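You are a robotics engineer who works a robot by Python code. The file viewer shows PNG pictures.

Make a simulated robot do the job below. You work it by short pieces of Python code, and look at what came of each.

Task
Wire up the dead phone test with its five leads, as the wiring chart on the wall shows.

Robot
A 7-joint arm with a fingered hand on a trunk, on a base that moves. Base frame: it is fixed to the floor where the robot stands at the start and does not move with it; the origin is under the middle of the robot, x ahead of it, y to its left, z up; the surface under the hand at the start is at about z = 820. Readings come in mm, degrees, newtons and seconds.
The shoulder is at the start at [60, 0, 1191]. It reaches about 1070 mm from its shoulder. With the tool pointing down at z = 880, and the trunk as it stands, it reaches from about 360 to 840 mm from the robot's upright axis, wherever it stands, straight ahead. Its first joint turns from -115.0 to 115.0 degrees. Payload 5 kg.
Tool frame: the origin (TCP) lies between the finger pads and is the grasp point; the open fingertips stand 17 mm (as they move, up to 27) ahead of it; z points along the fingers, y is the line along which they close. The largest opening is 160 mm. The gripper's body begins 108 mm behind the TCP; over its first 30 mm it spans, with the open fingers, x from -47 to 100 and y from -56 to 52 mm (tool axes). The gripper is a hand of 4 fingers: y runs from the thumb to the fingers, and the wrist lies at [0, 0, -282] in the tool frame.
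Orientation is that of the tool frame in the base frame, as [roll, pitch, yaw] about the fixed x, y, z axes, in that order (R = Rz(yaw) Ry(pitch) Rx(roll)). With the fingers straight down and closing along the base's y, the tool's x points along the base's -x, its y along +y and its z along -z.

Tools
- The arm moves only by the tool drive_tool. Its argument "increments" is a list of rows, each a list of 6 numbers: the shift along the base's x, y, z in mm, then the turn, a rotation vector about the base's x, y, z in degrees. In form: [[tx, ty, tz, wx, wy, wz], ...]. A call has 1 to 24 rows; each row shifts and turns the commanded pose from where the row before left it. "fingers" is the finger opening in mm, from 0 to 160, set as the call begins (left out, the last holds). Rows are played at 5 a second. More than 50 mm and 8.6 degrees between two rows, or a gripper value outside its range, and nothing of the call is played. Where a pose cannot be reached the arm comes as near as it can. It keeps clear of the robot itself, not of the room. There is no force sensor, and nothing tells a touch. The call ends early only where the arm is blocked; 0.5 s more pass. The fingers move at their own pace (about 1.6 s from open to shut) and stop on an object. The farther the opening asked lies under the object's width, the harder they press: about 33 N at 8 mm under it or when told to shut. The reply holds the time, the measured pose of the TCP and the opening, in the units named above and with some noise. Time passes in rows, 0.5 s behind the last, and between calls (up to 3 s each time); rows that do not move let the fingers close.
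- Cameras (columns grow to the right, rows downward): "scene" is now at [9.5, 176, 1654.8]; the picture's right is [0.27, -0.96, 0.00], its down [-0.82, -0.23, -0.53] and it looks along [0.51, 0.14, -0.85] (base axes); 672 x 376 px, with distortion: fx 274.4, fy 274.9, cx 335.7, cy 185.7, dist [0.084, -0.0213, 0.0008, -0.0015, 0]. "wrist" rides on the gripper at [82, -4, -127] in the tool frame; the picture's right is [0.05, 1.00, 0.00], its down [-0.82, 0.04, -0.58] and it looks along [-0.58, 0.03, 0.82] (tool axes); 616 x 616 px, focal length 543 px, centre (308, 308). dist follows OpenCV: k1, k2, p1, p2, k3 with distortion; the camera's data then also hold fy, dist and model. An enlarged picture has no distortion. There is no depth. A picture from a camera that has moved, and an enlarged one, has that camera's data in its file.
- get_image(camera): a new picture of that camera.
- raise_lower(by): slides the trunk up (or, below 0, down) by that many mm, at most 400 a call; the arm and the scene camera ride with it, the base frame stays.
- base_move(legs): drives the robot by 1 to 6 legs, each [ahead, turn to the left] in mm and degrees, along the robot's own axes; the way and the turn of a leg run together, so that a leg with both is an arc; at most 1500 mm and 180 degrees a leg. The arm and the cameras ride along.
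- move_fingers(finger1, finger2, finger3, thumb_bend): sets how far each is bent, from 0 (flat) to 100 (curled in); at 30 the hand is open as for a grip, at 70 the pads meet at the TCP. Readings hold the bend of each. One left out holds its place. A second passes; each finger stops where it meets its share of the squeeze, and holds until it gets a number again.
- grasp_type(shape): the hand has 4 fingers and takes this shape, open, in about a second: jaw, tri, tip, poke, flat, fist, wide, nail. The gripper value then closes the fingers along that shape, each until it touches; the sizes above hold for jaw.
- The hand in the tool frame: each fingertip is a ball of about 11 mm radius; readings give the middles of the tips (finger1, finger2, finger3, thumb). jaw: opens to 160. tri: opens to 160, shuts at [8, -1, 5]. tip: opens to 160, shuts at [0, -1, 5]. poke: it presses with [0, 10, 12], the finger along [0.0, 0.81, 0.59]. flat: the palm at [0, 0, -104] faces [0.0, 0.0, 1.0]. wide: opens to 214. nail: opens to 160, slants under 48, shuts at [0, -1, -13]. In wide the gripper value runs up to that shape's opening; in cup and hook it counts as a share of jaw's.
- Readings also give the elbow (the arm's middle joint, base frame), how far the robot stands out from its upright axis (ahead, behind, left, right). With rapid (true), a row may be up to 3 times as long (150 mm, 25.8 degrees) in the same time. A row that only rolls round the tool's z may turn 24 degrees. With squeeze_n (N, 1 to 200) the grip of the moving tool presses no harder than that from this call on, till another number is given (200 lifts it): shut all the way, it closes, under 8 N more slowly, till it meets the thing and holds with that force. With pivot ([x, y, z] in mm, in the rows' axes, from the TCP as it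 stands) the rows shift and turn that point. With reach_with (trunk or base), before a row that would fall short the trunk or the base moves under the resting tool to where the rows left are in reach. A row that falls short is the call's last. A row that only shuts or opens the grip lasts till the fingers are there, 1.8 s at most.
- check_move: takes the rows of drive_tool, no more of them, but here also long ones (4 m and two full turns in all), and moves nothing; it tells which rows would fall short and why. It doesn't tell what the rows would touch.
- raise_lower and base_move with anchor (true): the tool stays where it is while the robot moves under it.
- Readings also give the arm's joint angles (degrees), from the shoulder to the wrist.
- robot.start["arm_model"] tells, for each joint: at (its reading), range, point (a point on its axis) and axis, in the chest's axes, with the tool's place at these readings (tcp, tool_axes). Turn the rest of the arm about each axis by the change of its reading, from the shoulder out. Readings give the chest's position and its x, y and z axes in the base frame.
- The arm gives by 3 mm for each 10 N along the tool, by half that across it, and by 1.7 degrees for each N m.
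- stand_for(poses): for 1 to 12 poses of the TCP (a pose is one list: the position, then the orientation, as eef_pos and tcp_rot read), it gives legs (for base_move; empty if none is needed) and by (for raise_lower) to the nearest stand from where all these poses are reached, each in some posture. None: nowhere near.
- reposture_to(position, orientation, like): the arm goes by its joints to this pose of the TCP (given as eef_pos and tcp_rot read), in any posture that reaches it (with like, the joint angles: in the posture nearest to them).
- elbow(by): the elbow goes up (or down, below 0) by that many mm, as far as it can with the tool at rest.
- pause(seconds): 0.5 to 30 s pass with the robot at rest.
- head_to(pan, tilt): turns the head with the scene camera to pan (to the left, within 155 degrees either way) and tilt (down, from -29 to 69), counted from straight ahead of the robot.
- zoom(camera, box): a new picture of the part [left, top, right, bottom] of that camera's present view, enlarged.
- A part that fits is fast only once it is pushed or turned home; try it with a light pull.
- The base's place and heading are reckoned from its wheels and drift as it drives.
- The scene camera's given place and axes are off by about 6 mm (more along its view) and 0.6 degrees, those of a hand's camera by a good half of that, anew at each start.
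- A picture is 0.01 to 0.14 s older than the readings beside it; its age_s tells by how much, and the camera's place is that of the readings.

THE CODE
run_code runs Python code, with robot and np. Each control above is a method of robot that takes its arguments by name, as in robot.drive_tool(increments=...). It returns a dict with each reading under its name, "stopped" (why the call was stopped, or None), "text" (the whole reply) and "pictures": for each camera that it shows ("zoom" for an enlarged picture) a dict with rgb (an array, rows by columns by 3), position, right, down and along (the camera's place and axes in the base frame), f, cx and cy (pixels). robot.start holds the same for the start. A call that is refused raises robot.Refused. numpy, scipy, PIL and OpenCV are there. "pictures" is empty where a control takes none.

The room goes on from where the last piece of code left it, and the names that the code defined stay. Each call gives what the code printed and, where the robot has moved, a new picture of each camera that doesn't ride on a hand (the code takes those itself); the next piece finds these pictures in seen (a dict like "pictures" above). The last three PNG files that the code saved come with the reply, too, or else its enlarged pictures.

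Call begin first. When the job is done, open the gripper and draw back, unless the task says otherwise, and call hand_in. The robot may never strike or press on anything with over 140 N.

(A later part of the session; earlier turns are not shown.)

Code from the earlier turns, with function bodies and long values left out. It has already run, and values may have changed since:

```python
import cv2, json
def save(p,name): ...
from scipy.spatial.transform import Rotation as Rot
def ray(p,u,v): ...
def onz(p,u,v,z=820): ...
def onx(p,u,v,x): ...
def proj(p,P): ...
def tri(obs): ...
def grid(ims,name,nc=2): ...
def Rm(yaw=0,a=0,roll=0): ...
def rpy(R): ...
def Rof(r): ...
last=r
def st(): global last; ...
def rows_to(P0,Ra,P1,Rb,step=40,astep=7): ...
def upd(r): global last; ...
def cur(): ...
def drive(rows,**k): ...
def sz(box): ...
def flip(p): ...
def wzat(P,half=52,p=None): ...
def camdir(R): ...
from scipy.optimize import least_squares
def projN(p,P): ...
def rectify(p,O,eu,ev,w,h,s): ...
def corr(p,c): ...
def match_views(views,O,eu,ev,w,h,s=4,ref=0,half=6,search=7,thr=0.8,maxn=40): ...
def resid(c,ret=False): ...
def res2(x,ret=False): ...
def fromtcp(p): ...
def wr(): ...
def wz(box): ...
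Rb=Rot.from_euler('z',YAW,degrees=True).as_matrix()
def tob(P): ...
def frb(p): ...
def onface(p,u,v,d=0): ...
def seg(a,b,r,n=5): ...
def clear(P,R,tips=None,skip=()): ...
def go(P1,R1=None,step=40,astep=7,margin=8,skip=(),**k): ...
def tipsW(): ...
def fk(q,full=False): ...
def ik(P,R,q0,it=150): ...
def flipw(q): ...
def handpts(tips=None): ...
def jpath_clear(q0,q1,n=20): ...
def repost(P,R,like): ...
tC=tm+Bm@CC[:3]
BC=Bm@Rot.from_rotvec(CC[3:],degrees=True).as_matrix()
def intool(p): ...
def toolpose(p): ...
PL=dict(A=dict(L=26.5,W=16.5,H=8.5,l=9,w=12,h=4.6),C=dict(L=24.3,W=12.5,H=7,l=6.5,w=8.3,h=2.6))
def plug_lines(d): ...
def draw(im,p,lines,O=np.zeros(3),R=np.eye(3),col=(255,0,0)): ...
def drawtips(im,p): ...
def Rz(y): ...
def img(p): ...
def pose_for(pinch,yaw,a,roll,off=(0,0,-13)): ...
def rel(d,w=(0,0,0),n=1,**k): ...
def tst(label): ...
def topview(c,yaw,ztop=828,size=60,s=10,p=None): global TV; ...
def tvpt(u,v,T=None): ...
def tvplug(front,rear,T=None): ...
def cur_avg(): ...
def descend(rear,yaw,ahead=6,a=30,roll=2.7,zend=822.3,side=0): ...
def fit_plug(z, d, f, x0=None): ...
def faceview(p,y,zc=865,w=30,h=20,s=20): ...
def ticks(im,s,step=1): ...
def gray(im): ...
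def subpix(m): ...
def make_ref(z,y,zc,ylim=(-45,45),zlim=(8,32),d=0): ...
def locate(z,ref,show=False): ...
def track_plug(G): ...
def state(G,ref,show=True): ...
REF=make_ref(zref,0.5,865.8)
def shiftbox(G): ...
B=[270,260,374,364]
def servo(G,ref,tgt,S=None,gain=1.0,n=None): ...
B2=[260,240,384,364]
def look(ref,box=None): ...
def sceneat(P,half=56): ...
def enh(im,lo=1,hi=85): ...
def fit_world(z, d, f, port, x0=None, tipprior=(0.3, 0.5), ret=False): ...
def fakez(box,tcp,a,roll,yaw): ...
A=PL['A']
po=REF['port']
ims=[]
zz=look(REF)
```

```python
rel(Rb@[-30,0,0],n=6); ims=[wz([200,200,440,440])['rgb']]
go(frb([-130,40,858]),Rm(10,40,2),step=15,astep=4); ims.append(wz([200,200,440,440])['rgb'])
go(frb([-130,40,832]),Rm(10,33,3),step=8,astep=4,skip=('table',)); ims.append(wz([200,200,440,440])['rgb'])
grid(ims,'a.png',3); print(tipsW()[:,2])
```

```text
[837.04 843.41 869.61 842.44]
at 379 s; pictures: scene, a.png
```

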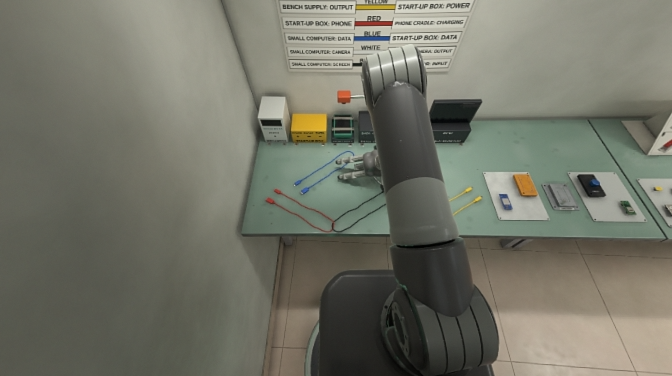

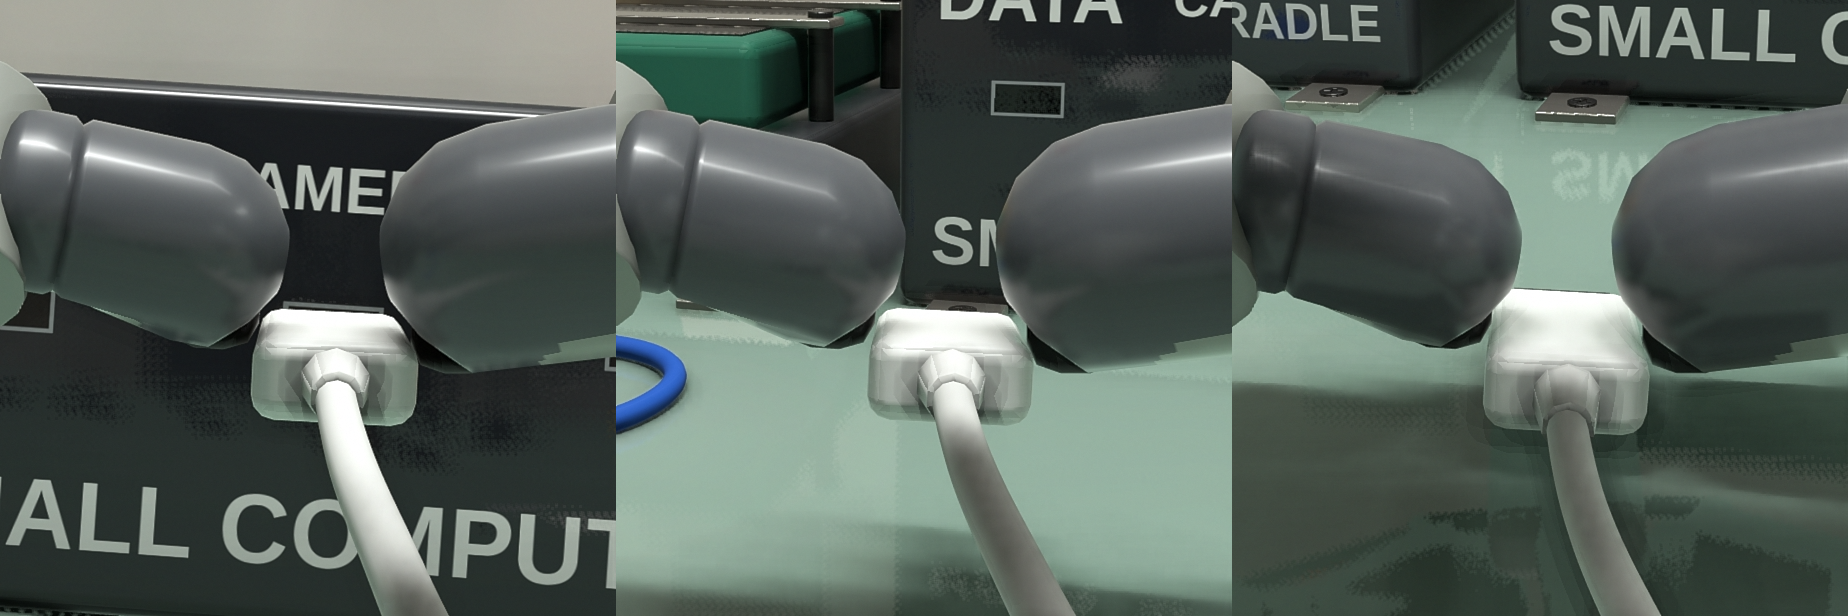

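```python
rel([0,0,-5],n=2); drive([[0]*6]*2,fingers=28); rel([0,0,60],n=4)
ims=[]
def t2(label):
    f=np.array(last['fingertips']); print(label,last['shape'],last['width'],last['bend'],'centres',round(np.linalg.norm(f[1]-f[3]),1),last['fingertips']); ims.append(wz([240,230,400,390])['rgb'])
for n in (5,18,200):
    drive([[0]*6]*3,fingers=0,squeeze_n=n); upd(robot.pause(seconds=3)); t2(f'nail shut {n}')
upd(robot.move_fingers(finger1=0,finger3=0)); t2('fingers'); upd(robot.pause(seconds=4)); t2('fingers+4')
upd(robot.move_fingers(finger2=100)); upd(robot.pause(seconds=2)); t2('f2=100')
drive([[0]*6]*4,fingers=28)
grid(ims,'a.png',3)
```

```text
nail shut 5 nail 0.1 [22.0, 76.0, 23.0, 86.0] centres 19.0 [[30.3, 101.5, 1.8], [-0.2, 7.2, -11.9], [-29.8, 100.6, 1.8], [-0.2, -11.7, -13.5]]
nail shut 18 nail 0.1 [27.0, 76.0, 27.0, 86.0] centres 17.8 [[29.9, 95.0, 5.6], [-0.9, 6.2, -11.8], [-30.4, 95.2, 3.6], [0.2, -11.3, -14.6]]
nail shut 200 nail 0.1 [27.0, 76.0, 27.0, 87.0] centres 15.1 [[30.3, 93.5, 5.5], [-0.4, 5.0, -13.3], [-30.4, 95.2, 3.6], [-0.4, -10.0, -14.9]]
fingers fingers 124.9 [1.0, 76.0, 1.0, 87.0] centres 15.1 [[30.0, 126.5, -15.1], [-0.4, 5.0, -13.3], [-30.2, 125.5, -15.0], [-0.4, -10.0, -14.9]]
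fingers+4 fingers 124.9 [1.0, 76.0, 0.0, 87.0] centres 15.1 [[30.0, 126.5, -15.1], [-0.4, 5.0, -13.3], [-30.2, 125.5, -15.0], [-0.4, -10.0, -14.9]]
f2=100 fingers 118.3 [1.0, 74.0, 0.0, 89.0] centres 17.3 [[30.0, 126.5, -15.1], [0.2, 12.7, -16.5], [-30.2, 125.5, -15.0], [0.1, -4.5, -18.4]]
at 406 s; pictures: scene, a.png
```

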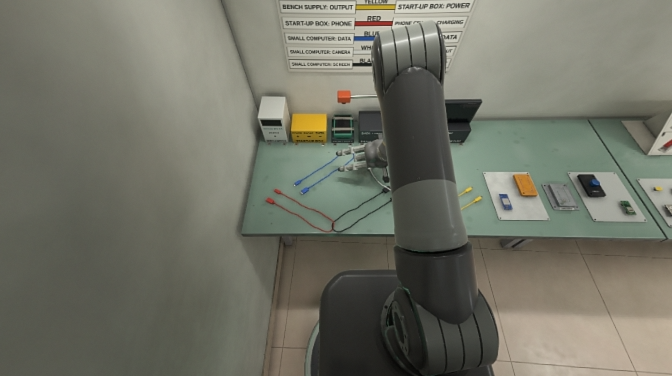

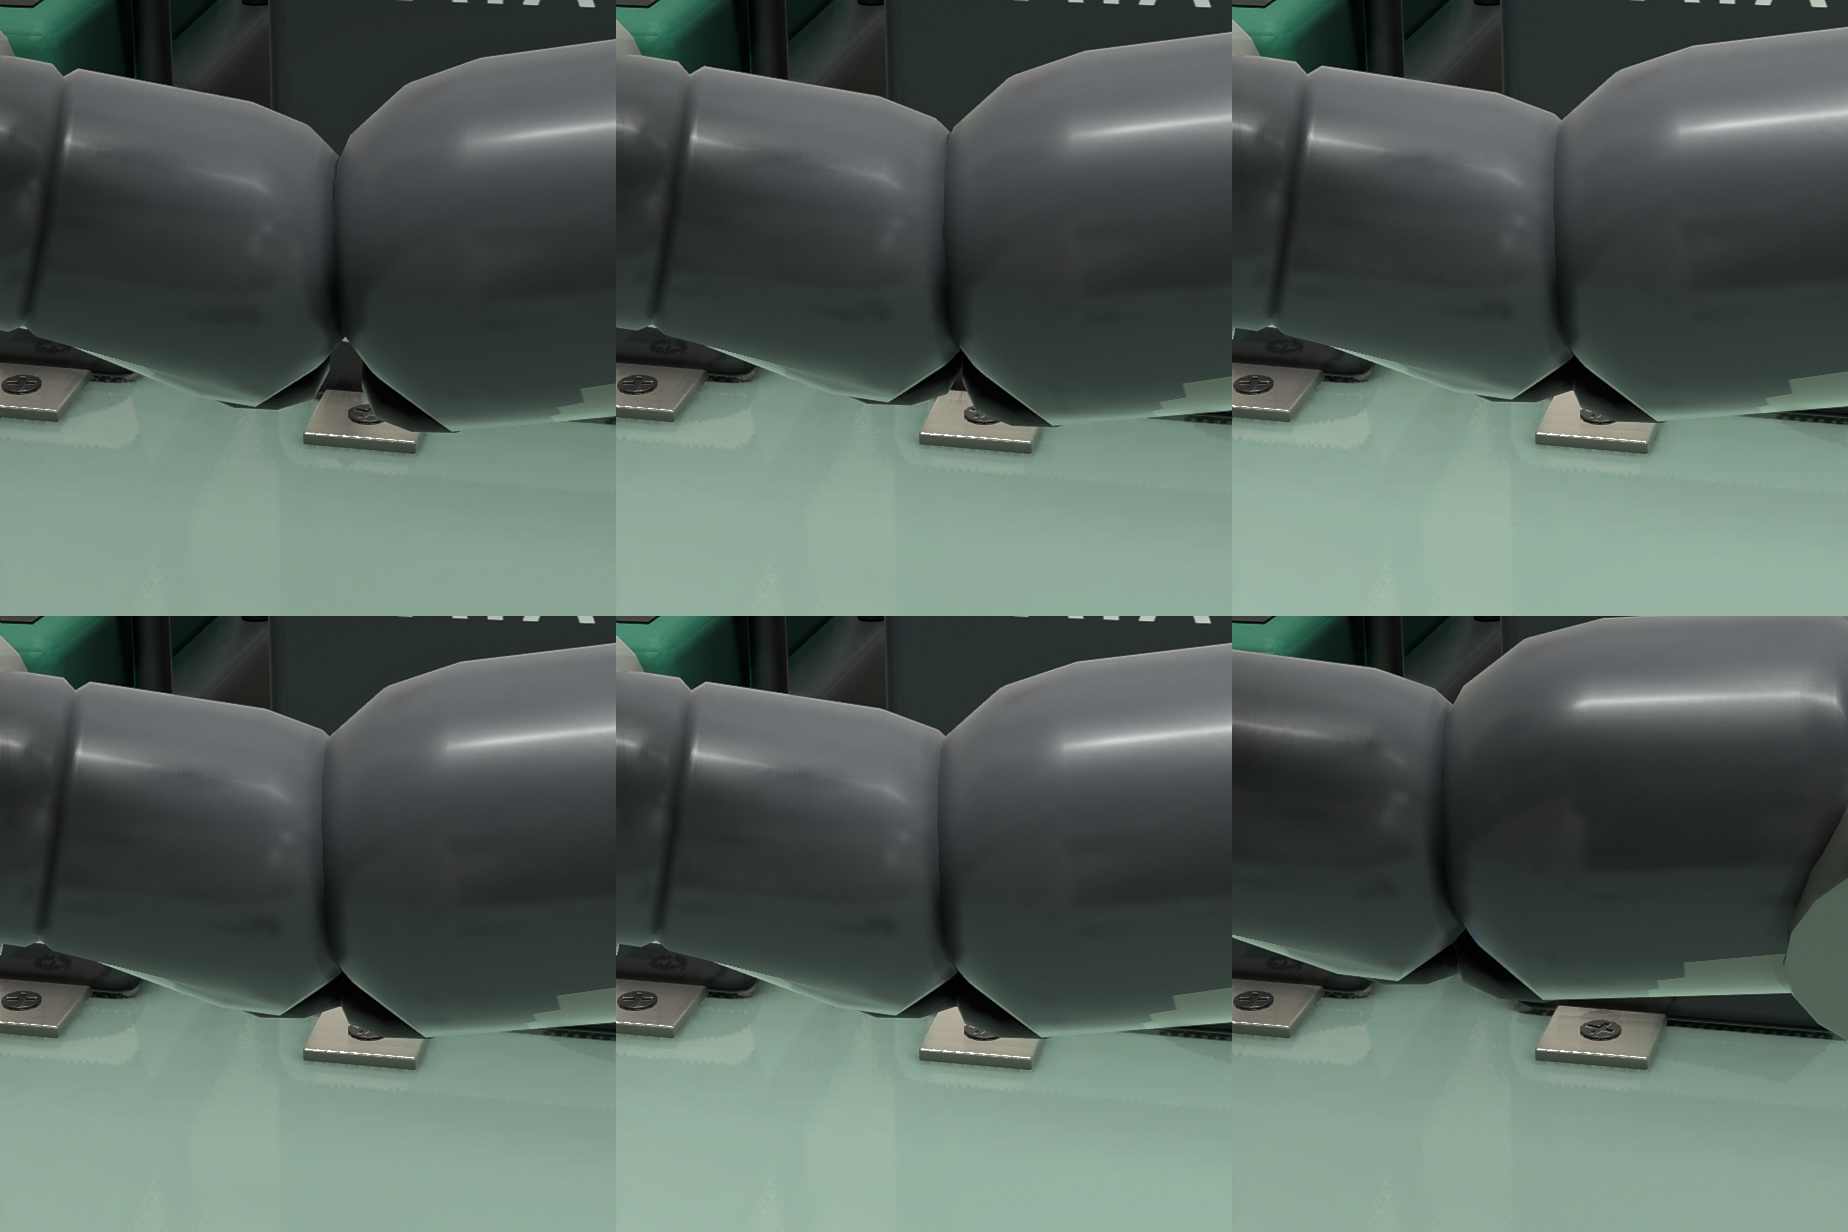

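```python
P,R=cur(); c=frb([-125,38,828])
go([c[0]+30,c[1]+5,880],Rm(10,0,0)); im=topview(c,10,828.3); grid([im,wr()['rgb']],'a.png'); print(last['joint angles'])
```

```text
[20.0, 70.9, 36.9, 73.8, -62.7, 58.9, -89.2]
at 407 s; pictures: scene, a.png
```

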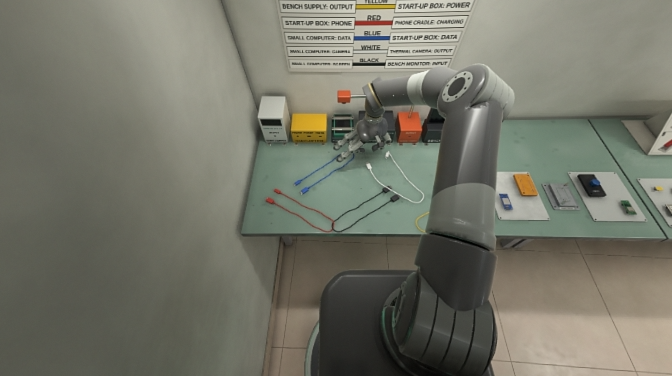

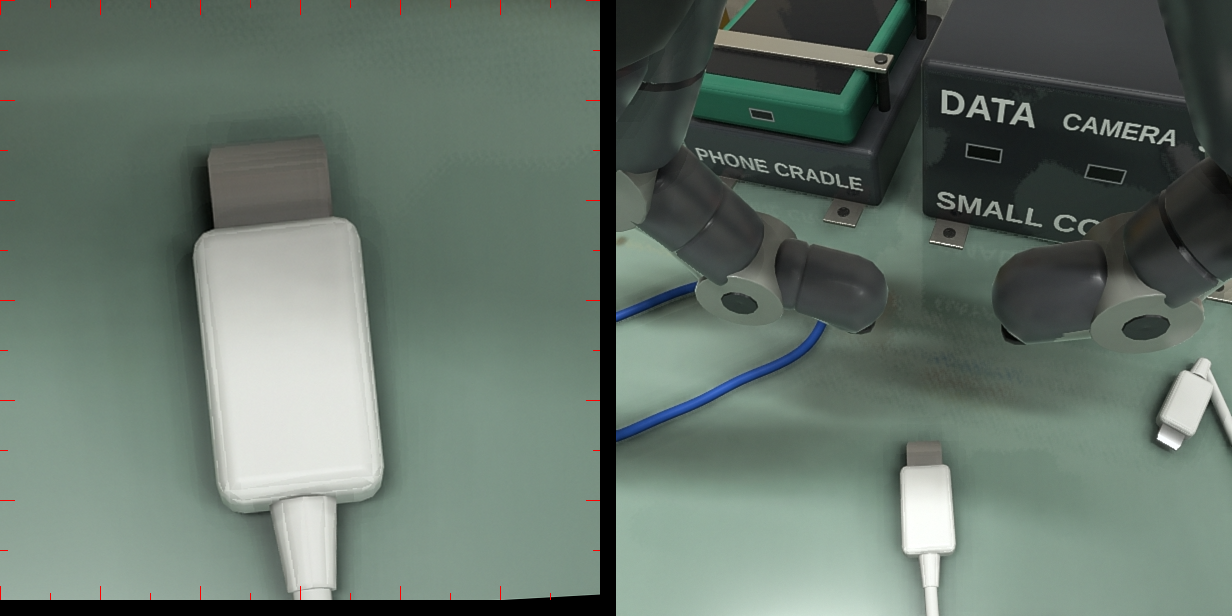

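```python
rear,yaw=tvplug((275,222),(301,490))
descend(rear,yaw+3,ahead=8,zend=821.8); ims=[wz([230,240,410,420])['rgb']]
drive([[0]*6],fingers=0,squeeze_n=6); upd(robot.pause(seconds=1)); print(last['width'],last['fingertips']); ims.append(wz(B2)['rgb'])
drive([[0]*6]*3,squeeze_n=200); upd(robot.pause(seconds=1.5)); print(last['width'],last['fingertips']); ims.append(wz(B2)['rgb'])
upd(robot.move_fingers(finger1=0,finger3=0)); upd(robot.pause(seconds=0.5)); print(last['width'],last['fingertips']); ims.append(wz(B2)['rgb'])
rel([0,0,12],n=3); ims.append(wz(B2)['rgb']); rel([0,0,24],n=3); print(last['width'],last['fingertips']); ims.append(wz(B2)['rgb'])
grid(ims,'a.png',3)
```

```text
rear [569.31 281.94 828.3 ] yaw 15.5 len 26.9
cam [575.93 285.1  832.54] tcp [575.8 284.  832.8]
down [576.9 282.8 822.5] rot err [ 0.16  0.16 -0.29] [828.39 834.6  856.77 832.86] [-1.7, 62.6, -8.1, 104.5, -46.0, -28.2, -46.4]
9.6 [[30.5, 122.5, -14.2], [-0.5, 13.8, -11.6], [-29.6, 96.9, 4.2], [0.2, -19.0, -14.6]]
5.8 [[30.0, 122.4, -11.7], [0.2, 13.8, -11.3], [-30.1, 96.6, 3.1], [0.2, -18.5, -13.4]]
132.6 [[29.5, 126.1, -15.9], [0.2, 13.8, -11.3], [-29.9, 126.1, -15.7], [0.2, -18.5, -13.4]]
131.7 [[30.4, 125.7, -15.5], [0.2, 13.8, -11.3], [-29.9, 126.1, -15.7], [0.2, -18.5, -13.4]]
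at 421 s; pictures: scene, a.png
```

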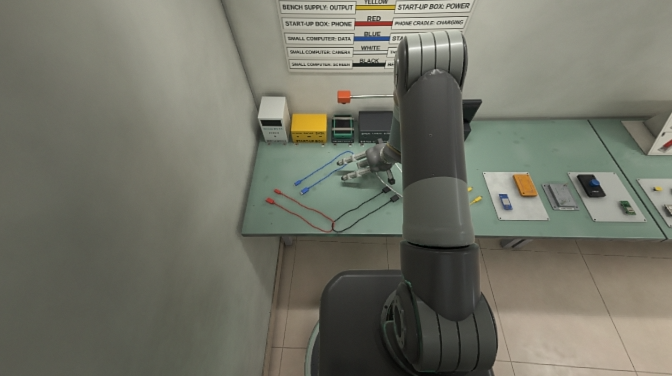

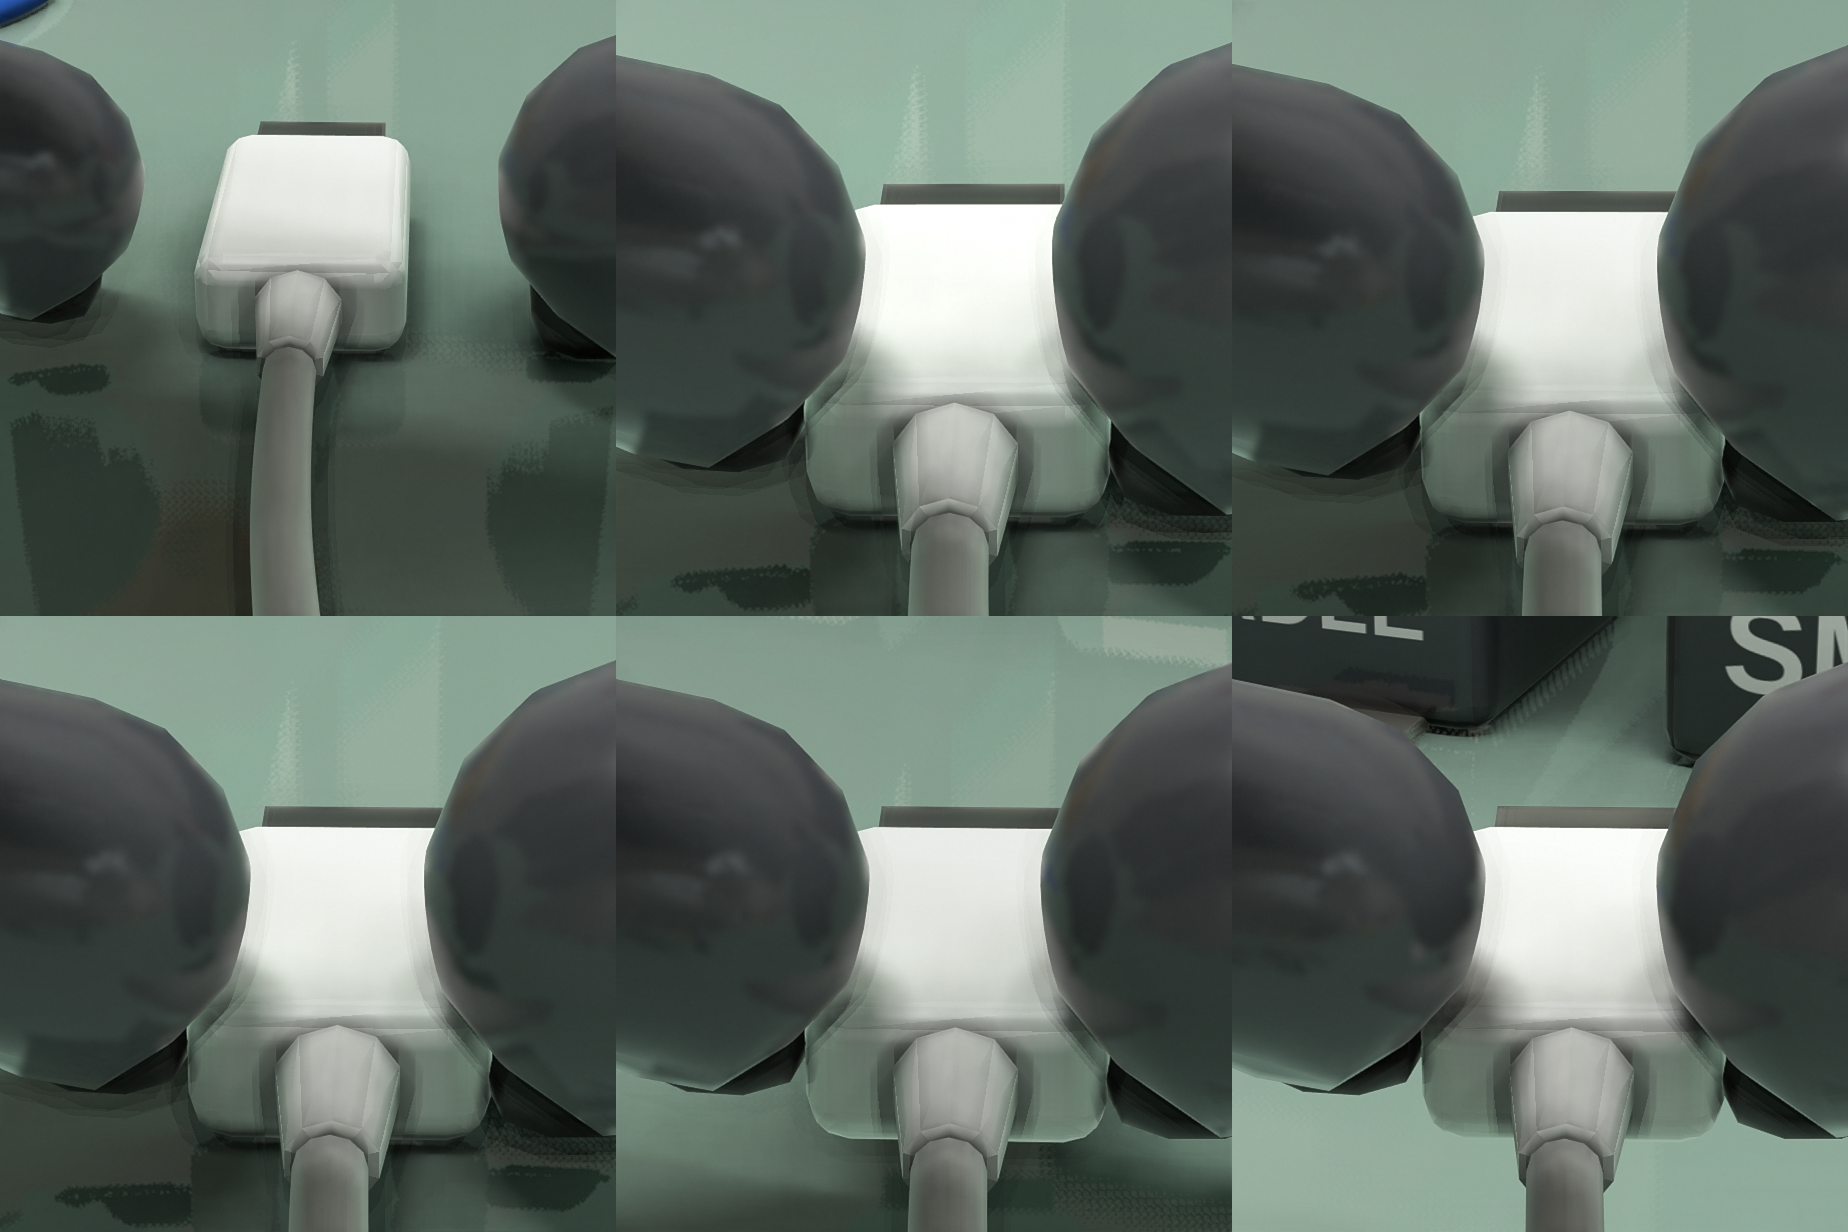

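```python
zp=wz(B2)
G=fit_plug(zp,PL['A'],dict(tl=(266,190),ttop=[(435,192)],front=[(262,210),(430,212)],left=[(190,440)],right=[(493,440)],bottom=[(240,521),(440,525)])); G['box']=B2
def hand_for(G,ang=(0,0,0)):
    return Rb@Rot.from_euler('xyz',ang,degrees=True).as_matrix()@G['R'].T
R=hand_for(G,(0,0,0)); print(Rot.from_matrix(Rb.T@R@Rm(0,0,0).T).as_euler('yxz',degrees=True))
go(frb(REF['port']+[-50,0,0])-R@G['tip'],R,step=15,astep=4,margin=3)
S1=state(G,REF)
S1=servo(G,REF,[-10,0,0],S1); print(last['joint angles'])
grid([S1['im'],S1['z']['rgb']],'a.png')
```

```text
tip (fwd,left,up at a=30) [28.98 -3.56 -0.67] roll,pitch(down+),yaw [-2.41 -0.4  -1.33] res [ 0.   -0.    0.01  0.01  0.01 -0.   -0.    0.    0.  ] sd [0.27 0.04 0.36 0.2  0.15 0.1 ]
[-29.66   2.42   1.33]
locate 34 [-0.46 -0.79  0.08  0.01 -0.02 -0.02] 0.006826669508219656
  tip [-49.16  -0.29  -0.7 ] ang [ 0.27 -0.06  0.17] f3 front -53.3 slip [ 0.02 -0.01  0.91 -0.01 -0.02  0.4 ]
locate 29 [ 0.56 -1.39 -0.21  0.01  0.02 -0.02] 0.004282161457135893
  tip [-10.76   0.34   1.94] ang [ 0.18 -0.06  0.28] f3 front -15.2 slip [ 0.04 -0.02  0.9  -2.23 -2.23  0.  ]
[4.3, 61.6, 1.2, 91.6, -51.7, -5.1, -39.0]
at 424 s; pictures: scene, a.png
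```

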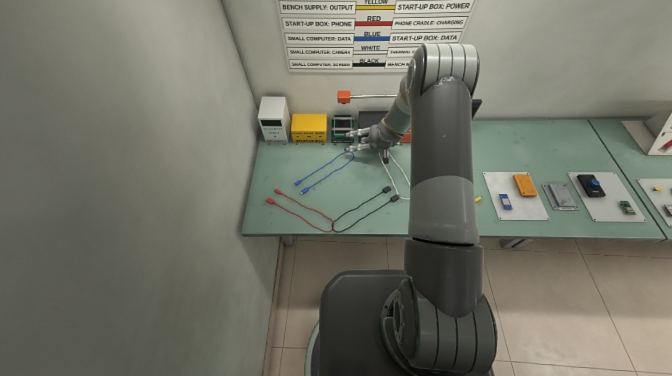

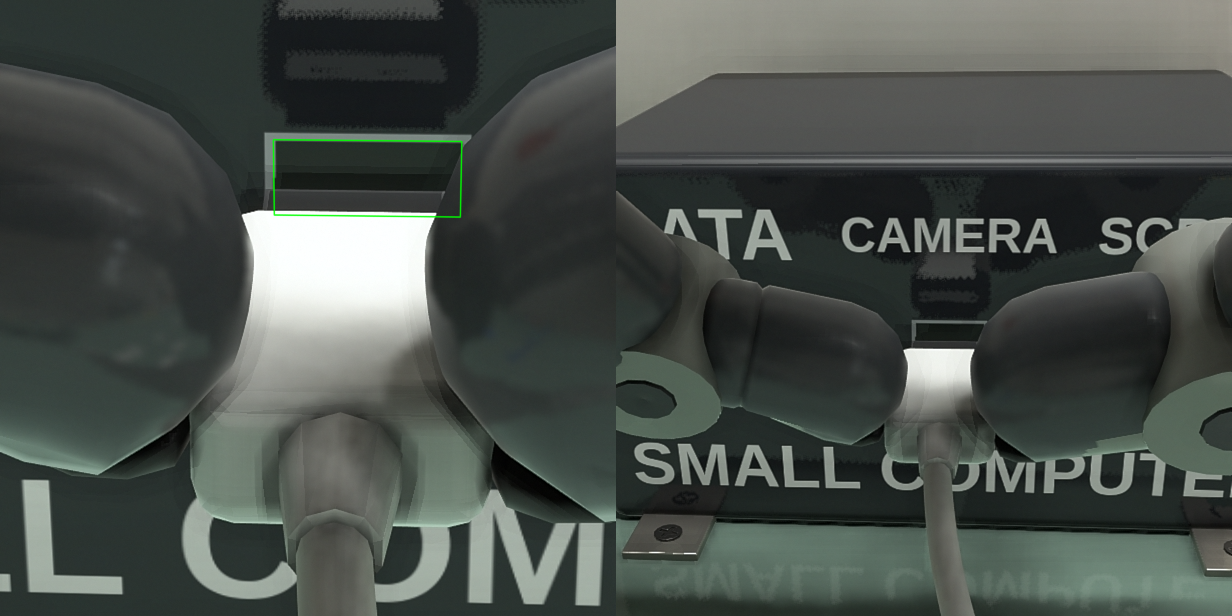

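```python
def edges(im):
    g=cv2.GaussianBlur(np.log(gray(im)+12),(0,0),1.5); m=np.hypot(cv2.Sobel(g,cv2.CV_32F,1,0),cv2.Sobel(g,cv2.CV_32F,0,1)); return cv2.GaussianBlur(np.minimum(m,0.25),(0,0),1.0)
def track_plug(G):
    z=wz(G.get('box',B)); q=intool(z); out=[]
    g0=cv2.copyMakeBorder(edges(G['z']['rgb']),200,200,200,200,cv2.BORDER_REPLICATE); g1=cv2.copyMakeBorder(edges(z['rgb']),200,200,200,200,cv2.BORDER_REPLICATE)
    for pt,hw,hh in (([-1,0,G['d']['H']/2],G['d']['w']*0.5,1.2),([-G['d']['L']-3,0,0],4.5,4.5)):
        u,v=projN(q,G['O']+G['R']@np.array(pt)).astype(int)+200; k=z['f']/150; a=int(hw*k); b=int(hh*k); sp=40
        mx,x,y=subpix(cv2.matchTemplate(g1[v-b-sp:v+b+sp+1,u-a-sp:u+a+sp+1],g0[v-b:v+b+1,u-a:u+a+1],cv2.TM_CCOEFF_NORMED)); out+=[(x-sp)/k,(y-sp)/k,mx]
    return np.array(out),z
ims=[]
for d in (-5,-3,-2): S1=servo(G,REF,[d,0,0],S1,gain=0.8)
ims.append(S1['im']); d0=S1['tip'][0]; cmd=0
for k in range(8):
    e=-S1['tip']; rel(Rb@[1.5,0.5*e[1],0.5*e[2]]); cmd+=1.5; S1=state(G,REF); ims.append(S1['im']); lag=d0+cmd-S1['tip'][0]; print('  lag',round(lag,1))
    if abs(S1['sh'][4])>0.5 or lag>4.5 or S1['tip'][0]>8: break
grid(ims[-6:],'a.png',3)
```

```text
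locate 28 [-0.36  0.57 -0.95 -0.01  0.01 -0.03] 0.005100068666214485
  tip [-4.72 -0.44 -0.14] ang [ 0.22 -0.08  0.31] f3 front -9.2 slip [-0.05 -0.03  0.79  0.05  0.05  0.64]
locate 28 [-0.18 -0.98 -0.71  0.03  0.02  0.06] 0.00907006948200176
  tip [-2.98 -0.31 -0.49] ang [ 0.21 -0.07  0.33] f3 front -7.5 slip [-0.04 -0.03  0.79  0.04  0.06  0.65]
locate 28 [ 0.5  -1.17 -0.2   0.02  0.    0.09] 0.006241095829499879
  tip [-1.79 -0.12  0.23] ang [ 0.17 -0.17  0.38] f3 front -6.5 slip [-0.07 -0.03  0.81  0.05  0.07  0.61]
locate 28 [ 0.34 -1.94  0.09  0.02  0.02  0.06] 0.007406450767825133
  tip [-0.84 -0.11  0.21] ang [ 0.19 -0.06  0.37] f3 front -5.4 slip [-0.04 -0.09  0.79  0.05  0.08  0.59]
  lag 0.5
locate 28 [ 0.84 -1.02 -0.33  0.02  0.    0.11] 0.006813541181164173
  tip [ 0.06 -0.08  0.25] ang [ 0.16 -0.1   0.32] f3 front -4.5 slip [-0.04 -0.07  0.81  0.03  0.05  0.6 ]
  lag 1.1
locate 28 [-0.04 -0.62 -1.39  0.02 -0.03  0.03] 0.006787519402234688
  tip [ 1.16 -0.09  0.26] ang [ 0.15 -0.14  0.12] f3 front -2.9 slip [-0.06 -0.03  0.8   0.03  0.06  0.62]
  lag 1.5
locate 28 [ 0.23 -1.35 -0.44  0.01  0.01 -0.  ] 0.005254787423880892
  tip [ 2.15 -0.08  0.29] ang [0.22 0.02 0.19] f3 front -2.0 slip [-0.08 -0.06  0.68  0.03  0.05  0.64]
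  lag 2.1
locate 27 [ 0.07 -0.42 -0.73 -0.    0.01 -0.03] 0.008161040828229908
  tip [ 2.71 -0.05  0.23] ang [0.21 0.07 0.08] f3 front -1.2 slip [-0.1  -0.07  0.64  0.03  0.06  0.63]
  lag 3.0
locate 27 [-0.07 -1.52 -0.34  0.01  0.02  0.05] 0.007705928120022862
  tip [ 3.4  -0.01  0.16] ang [0.24 0.1  0.06] f3 front -0.4 slip [-0.11 -0.19  0.56  0.02  0.08  0.65]
  lag 3.8
locate 27 [ 0.83 -1.96 -0.04  0.02  0.05  0.03] 0.010221641635577065
  tip [ 3.96 -0.05 -0.06] ang [ 0.21  0.13 -0.07] f3 front 0.4 slip [-0.09 -0.31  0.62  0.03  0.08  0.65]
  lag 4.7
at 430 s; pictures: scene, a.png
```

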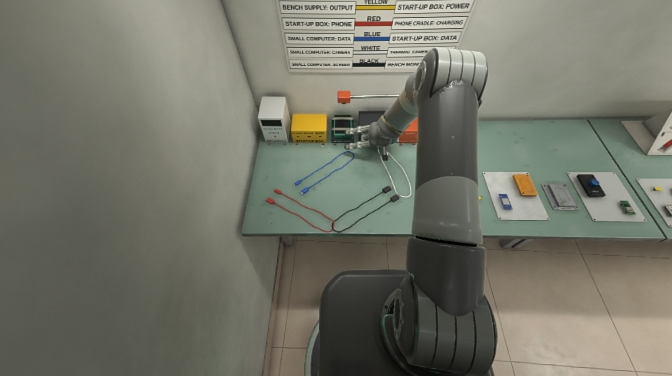

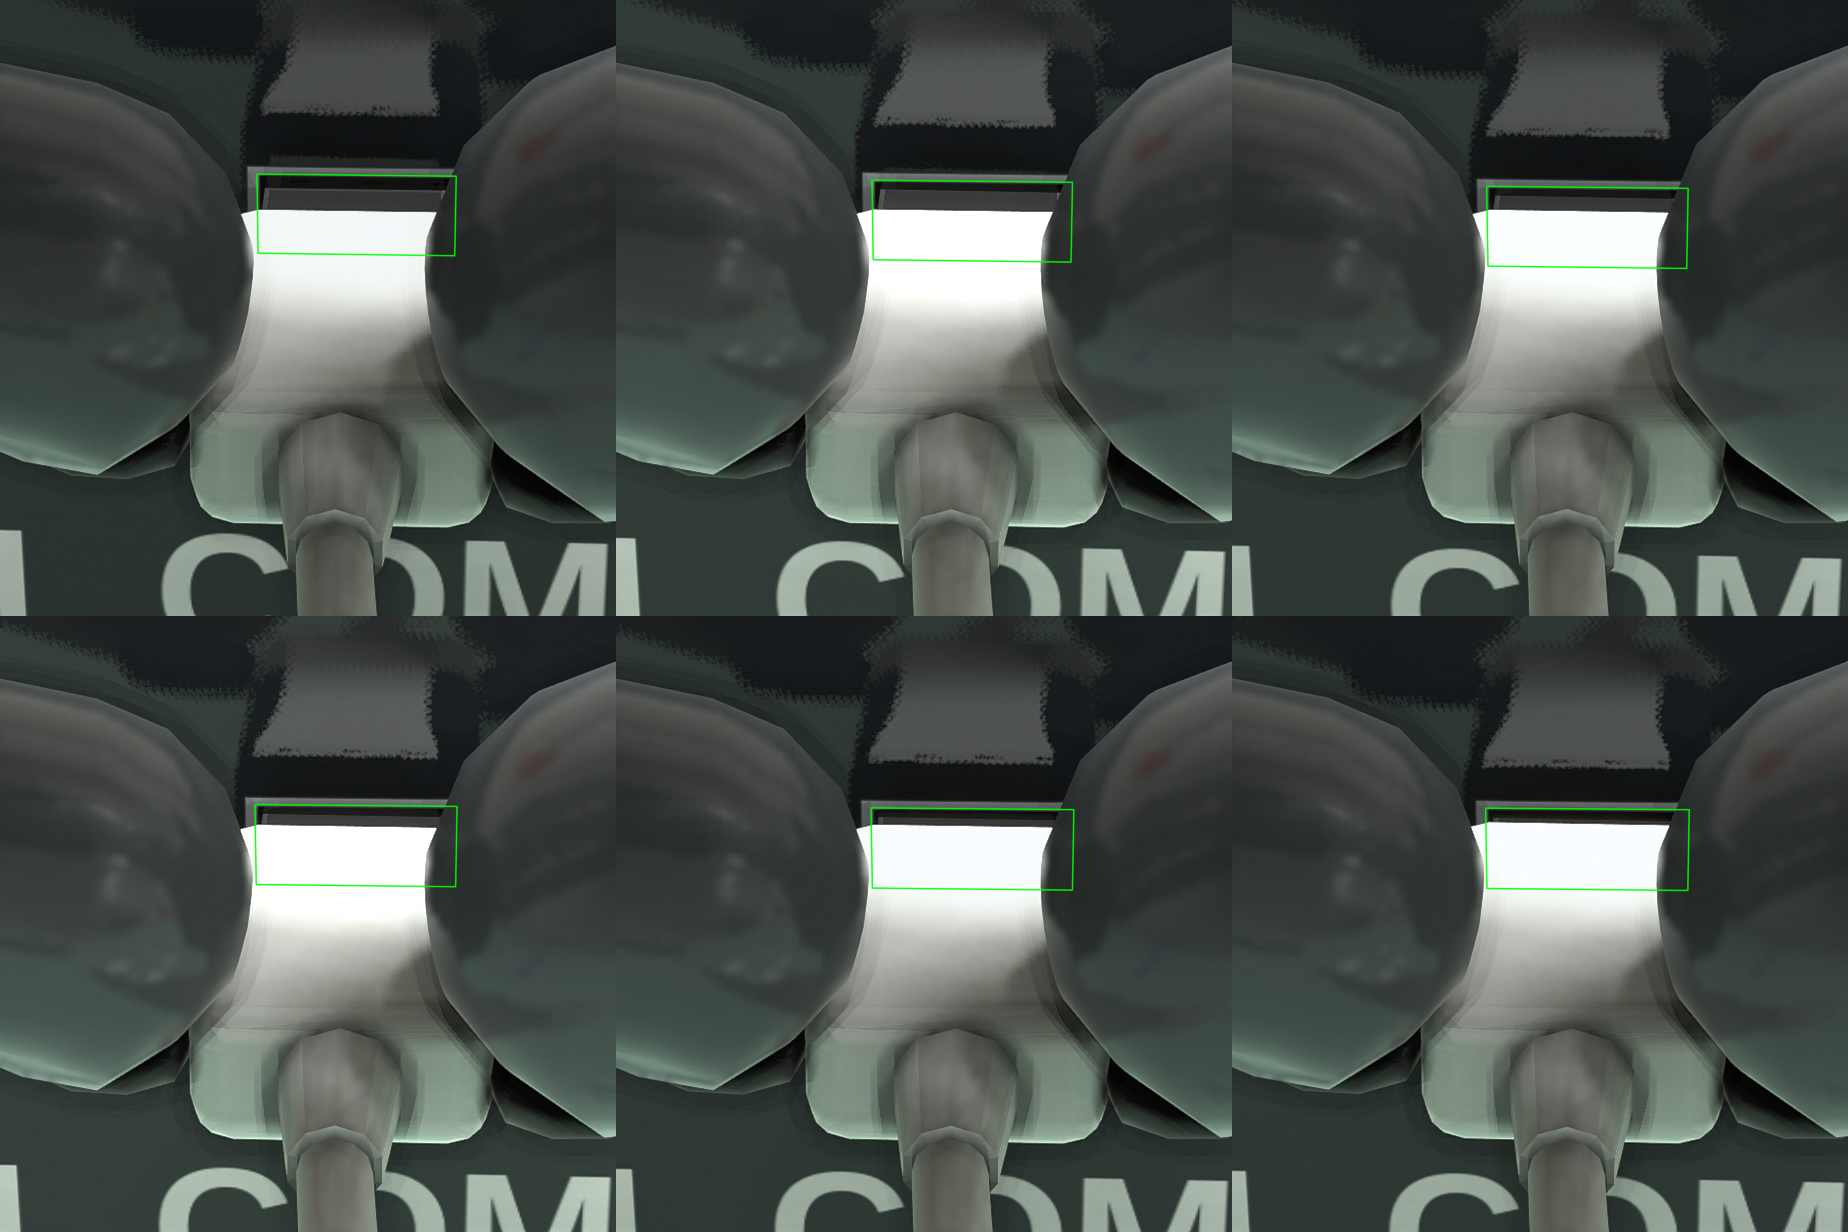

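```python
ims=[]
for k in range(6):
    rel(Rb@[-2.5,0,0]); cmd-=2.5; S1=state(G,REF,False); ims.append(S1['im']); print('cmd',round(d0+cmd,1),'tip',S1['tip'],'lag',round(d0+cmd-S1['tip'][0],1),S1['sh'])
grid(ims[-6:],'a.png',3)
```

```text
cmd 6.2 tip [ 4.09 -0.11  0.09] lag 2.1 [-0.09 -0.18  0.63  0.05  0.05  0.66]
cmd 3.7 tip [4.02 0.01 0.22] lag -0.3 [-0.04 -0.12  0.64  0.1   0.07  0.65]
cmd 1.2 tip [3.7  0.13 0.42] lag -2.5 [-0.   -0.04  0.62  0.18  0.13  0.66]
cmd -1.3 tip [-1.45  1.93  0.39] lag 0.2 [ 0.01 -0.03  0.83  0.15  0.17  0.68]
cmd -3.8 tip [-3.66  0.89  0.3 ] lag -0.1 [ 0.01 -0.03  0.83  0.15  0.16  0.69]
cmd -6.3 tip [-6.29  1.31 -0.02] lag -0.0 [ 0.01 -0.03  0.83  0.15  0.17  0.75]
at 433 s; pictures: scene, a.png
```

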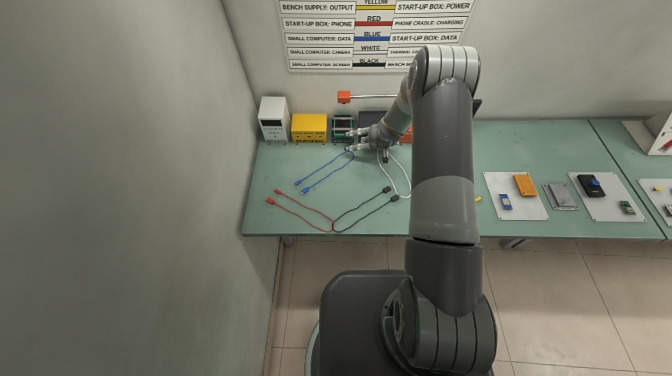

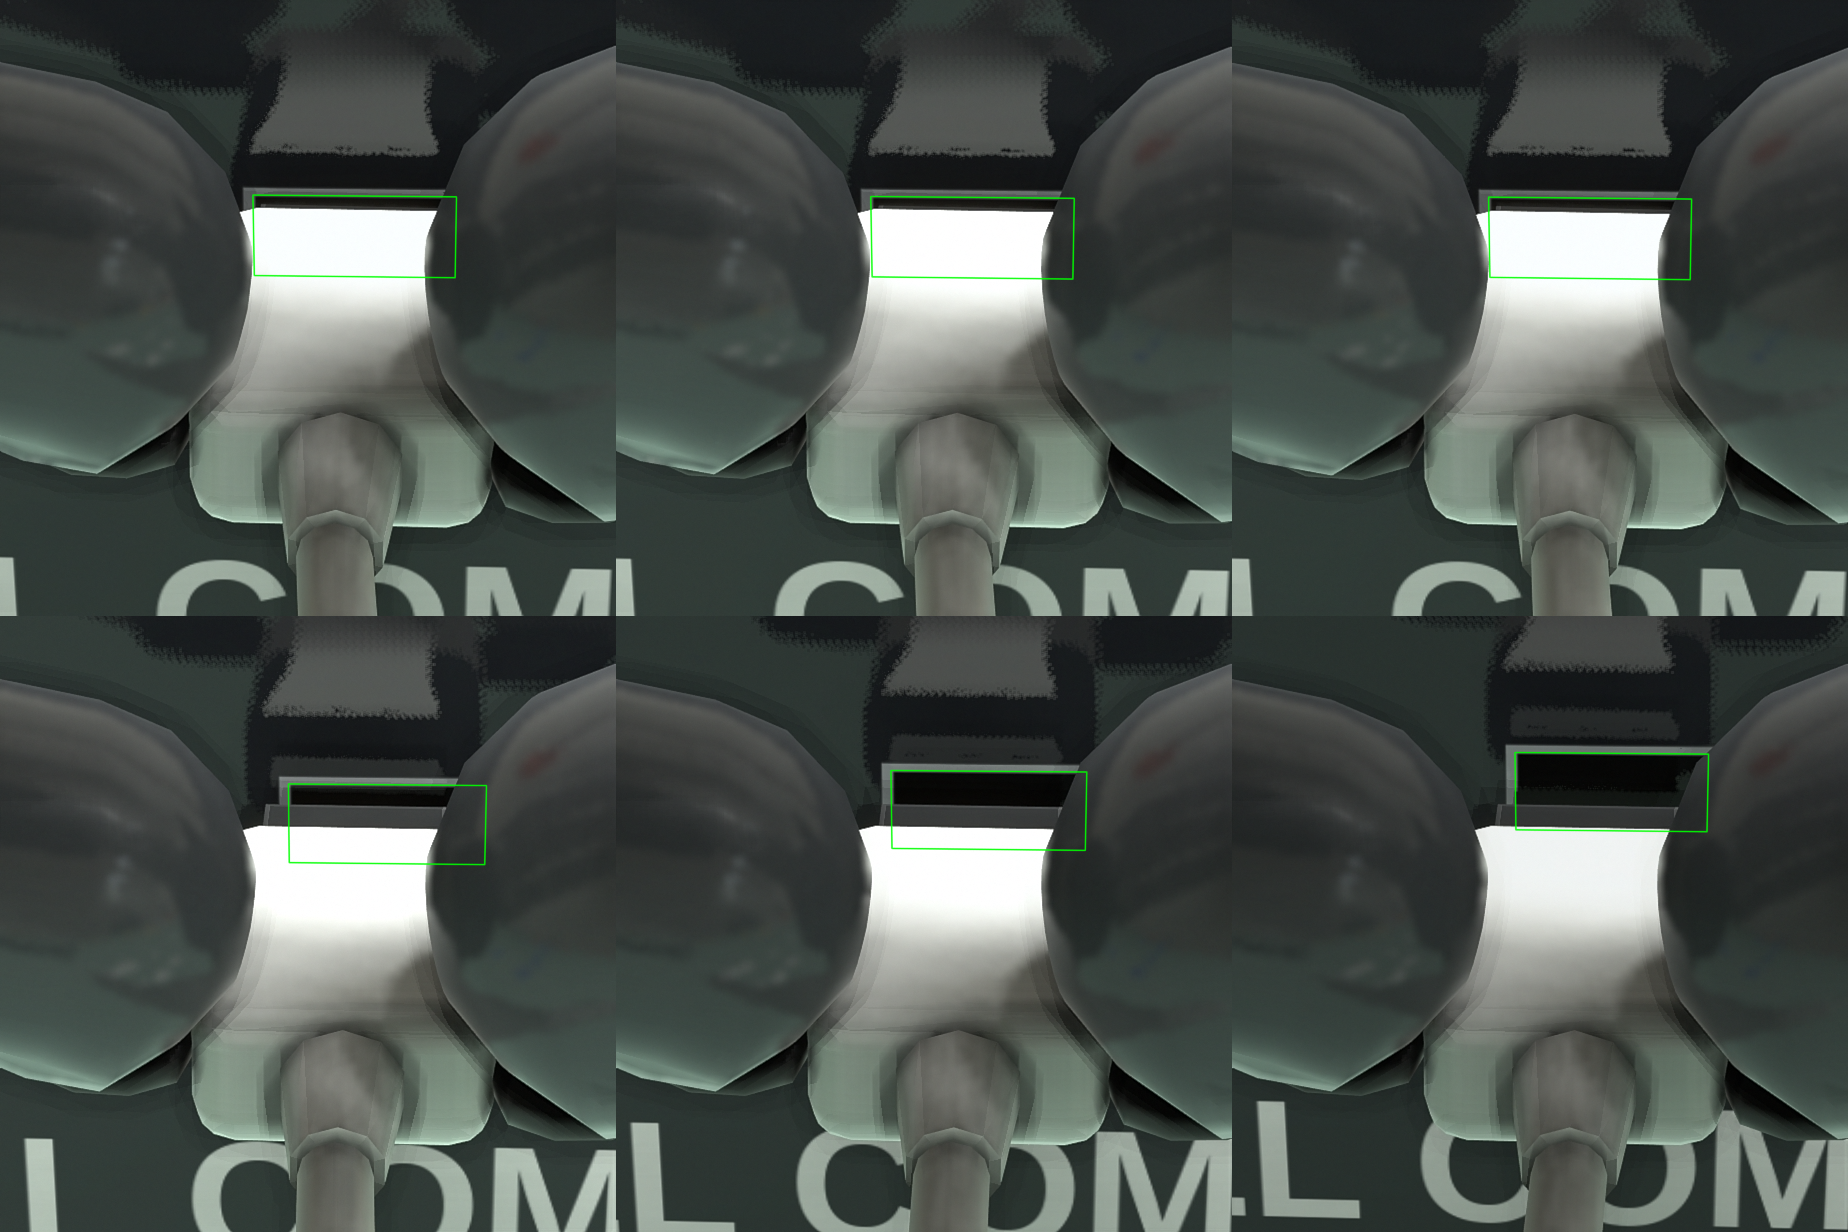

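```python
def center(G,ref,d=-3,tol=0.45,n=6,z=0.1,y=0.0):
    S=state(G,ref,False)
    for i in range(n):
        if abs(S['tip'][1]-y)<tol and abs(S['tip'][2]-z)<tol and abs(S['tip'][0]-d)<1.3: break
        e=np.array([d,y,z])-S['tip']; e[1:]*=(1.0 if np.abs(e[1:]).max()>2 else 0.7); rel(Rb@e,n=max(1,int(np.ceil(np.linalg.norm(e)/5)))); S=state(G,ref,False)
    print('centred',i,S['tip'],S['ang'],'f3',round(S['f3'][0]+10,1),'slip',S['sh']); return S
def push(G,ref,S,steps,maxlag=9,maxslip=0.7,goal=99,f3max=99):
    global CMD
    ims=[]
    for s in steps:
        rel(Rb@[s,0,0]); CMD+=s; S=state(G,ref,False); ims.append(S['im']); lag=CMD-S['tip'][0]
        print('tip',S['tip'],'ang',S['ang'],'lag',round(lag,1),'f3',round(S['f3'][0]+10,1),'slip',S['sh'])
        if lag>maxlag or (abs(S['sh'][4])>maxslip) or S['tip'][0]>goal or S['f3'][0]+10>f3max: break
    return S,ims
S1=center(G,REF); CMD=S1['tip'][0]
S1,ims=push(G,REF,S1,[3,3,3,2,2,2,2,2,2],maxlag=8)
grid(ims[-6:],'a.png',3)
```

```text
centred 5 [-1.91  0.21 -0.  ] [ 0.2  -0.03  0.27] f3 -6.3 slip [ 0.01 -0.03  0.8   0.16  0.17  0.65]
tip [ 0.17 -0.49  0.24] ang [0.2  0.05 0.23] lag 0.9 f3 -4.1 slip [-0.01 -0.08  0.8   0.15  0.16  0.6 ]
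tip [ 1.41 -0.55  0.19] ang [0.2  0.13 0.12] lag 2.7 f3 -2.5 slip [-0.04 -0.01  0.74  0.14  0.16  0.63]
tip [ 3.12 -0.49  0.08] ang [0.22 0.26 0.1 ] lag 4.0 f3 -0.7 slip [-0.12 -0.12  0.56  0.12  0.15  0.65]
tip [ 3.84 -0.47  0.09] ang [0.22 0.16 0.13] lag 5.2 f3 -0.1 slip [-0.1  -0.2   0.61  0.13  0.14  0.66]
tip [ 7.24 -0.37  0.22] ang [0.19 0.26 0.12] lag 3.8 f3 3.4 slip [-0.01 -0.09  0.68  0.15  0.17  0.69]
tip [ 8.14 -0.37  0.29] ang [0.19 0.26 0.06] lag 4.9 f3 4.4 slip [-0.02 -0.06  0.59  0.12  0.16  0.68]
tip [ 8.2  -0.37  0.15] ang [0.19 0.33 0.04] lag 6.9 f3 4.6 slip [-0.07 -0.14  0.59  0.07  0.15  0.67]
tip [ 8.33 -0.37  0.07] ang [0.28 0.34 0.06] lag 8.8 f3 4.6 slip [-0.09 -0.17  0.6  -0.02  0.11  0.68]
at 438 s; pictures: scene, a.png
```

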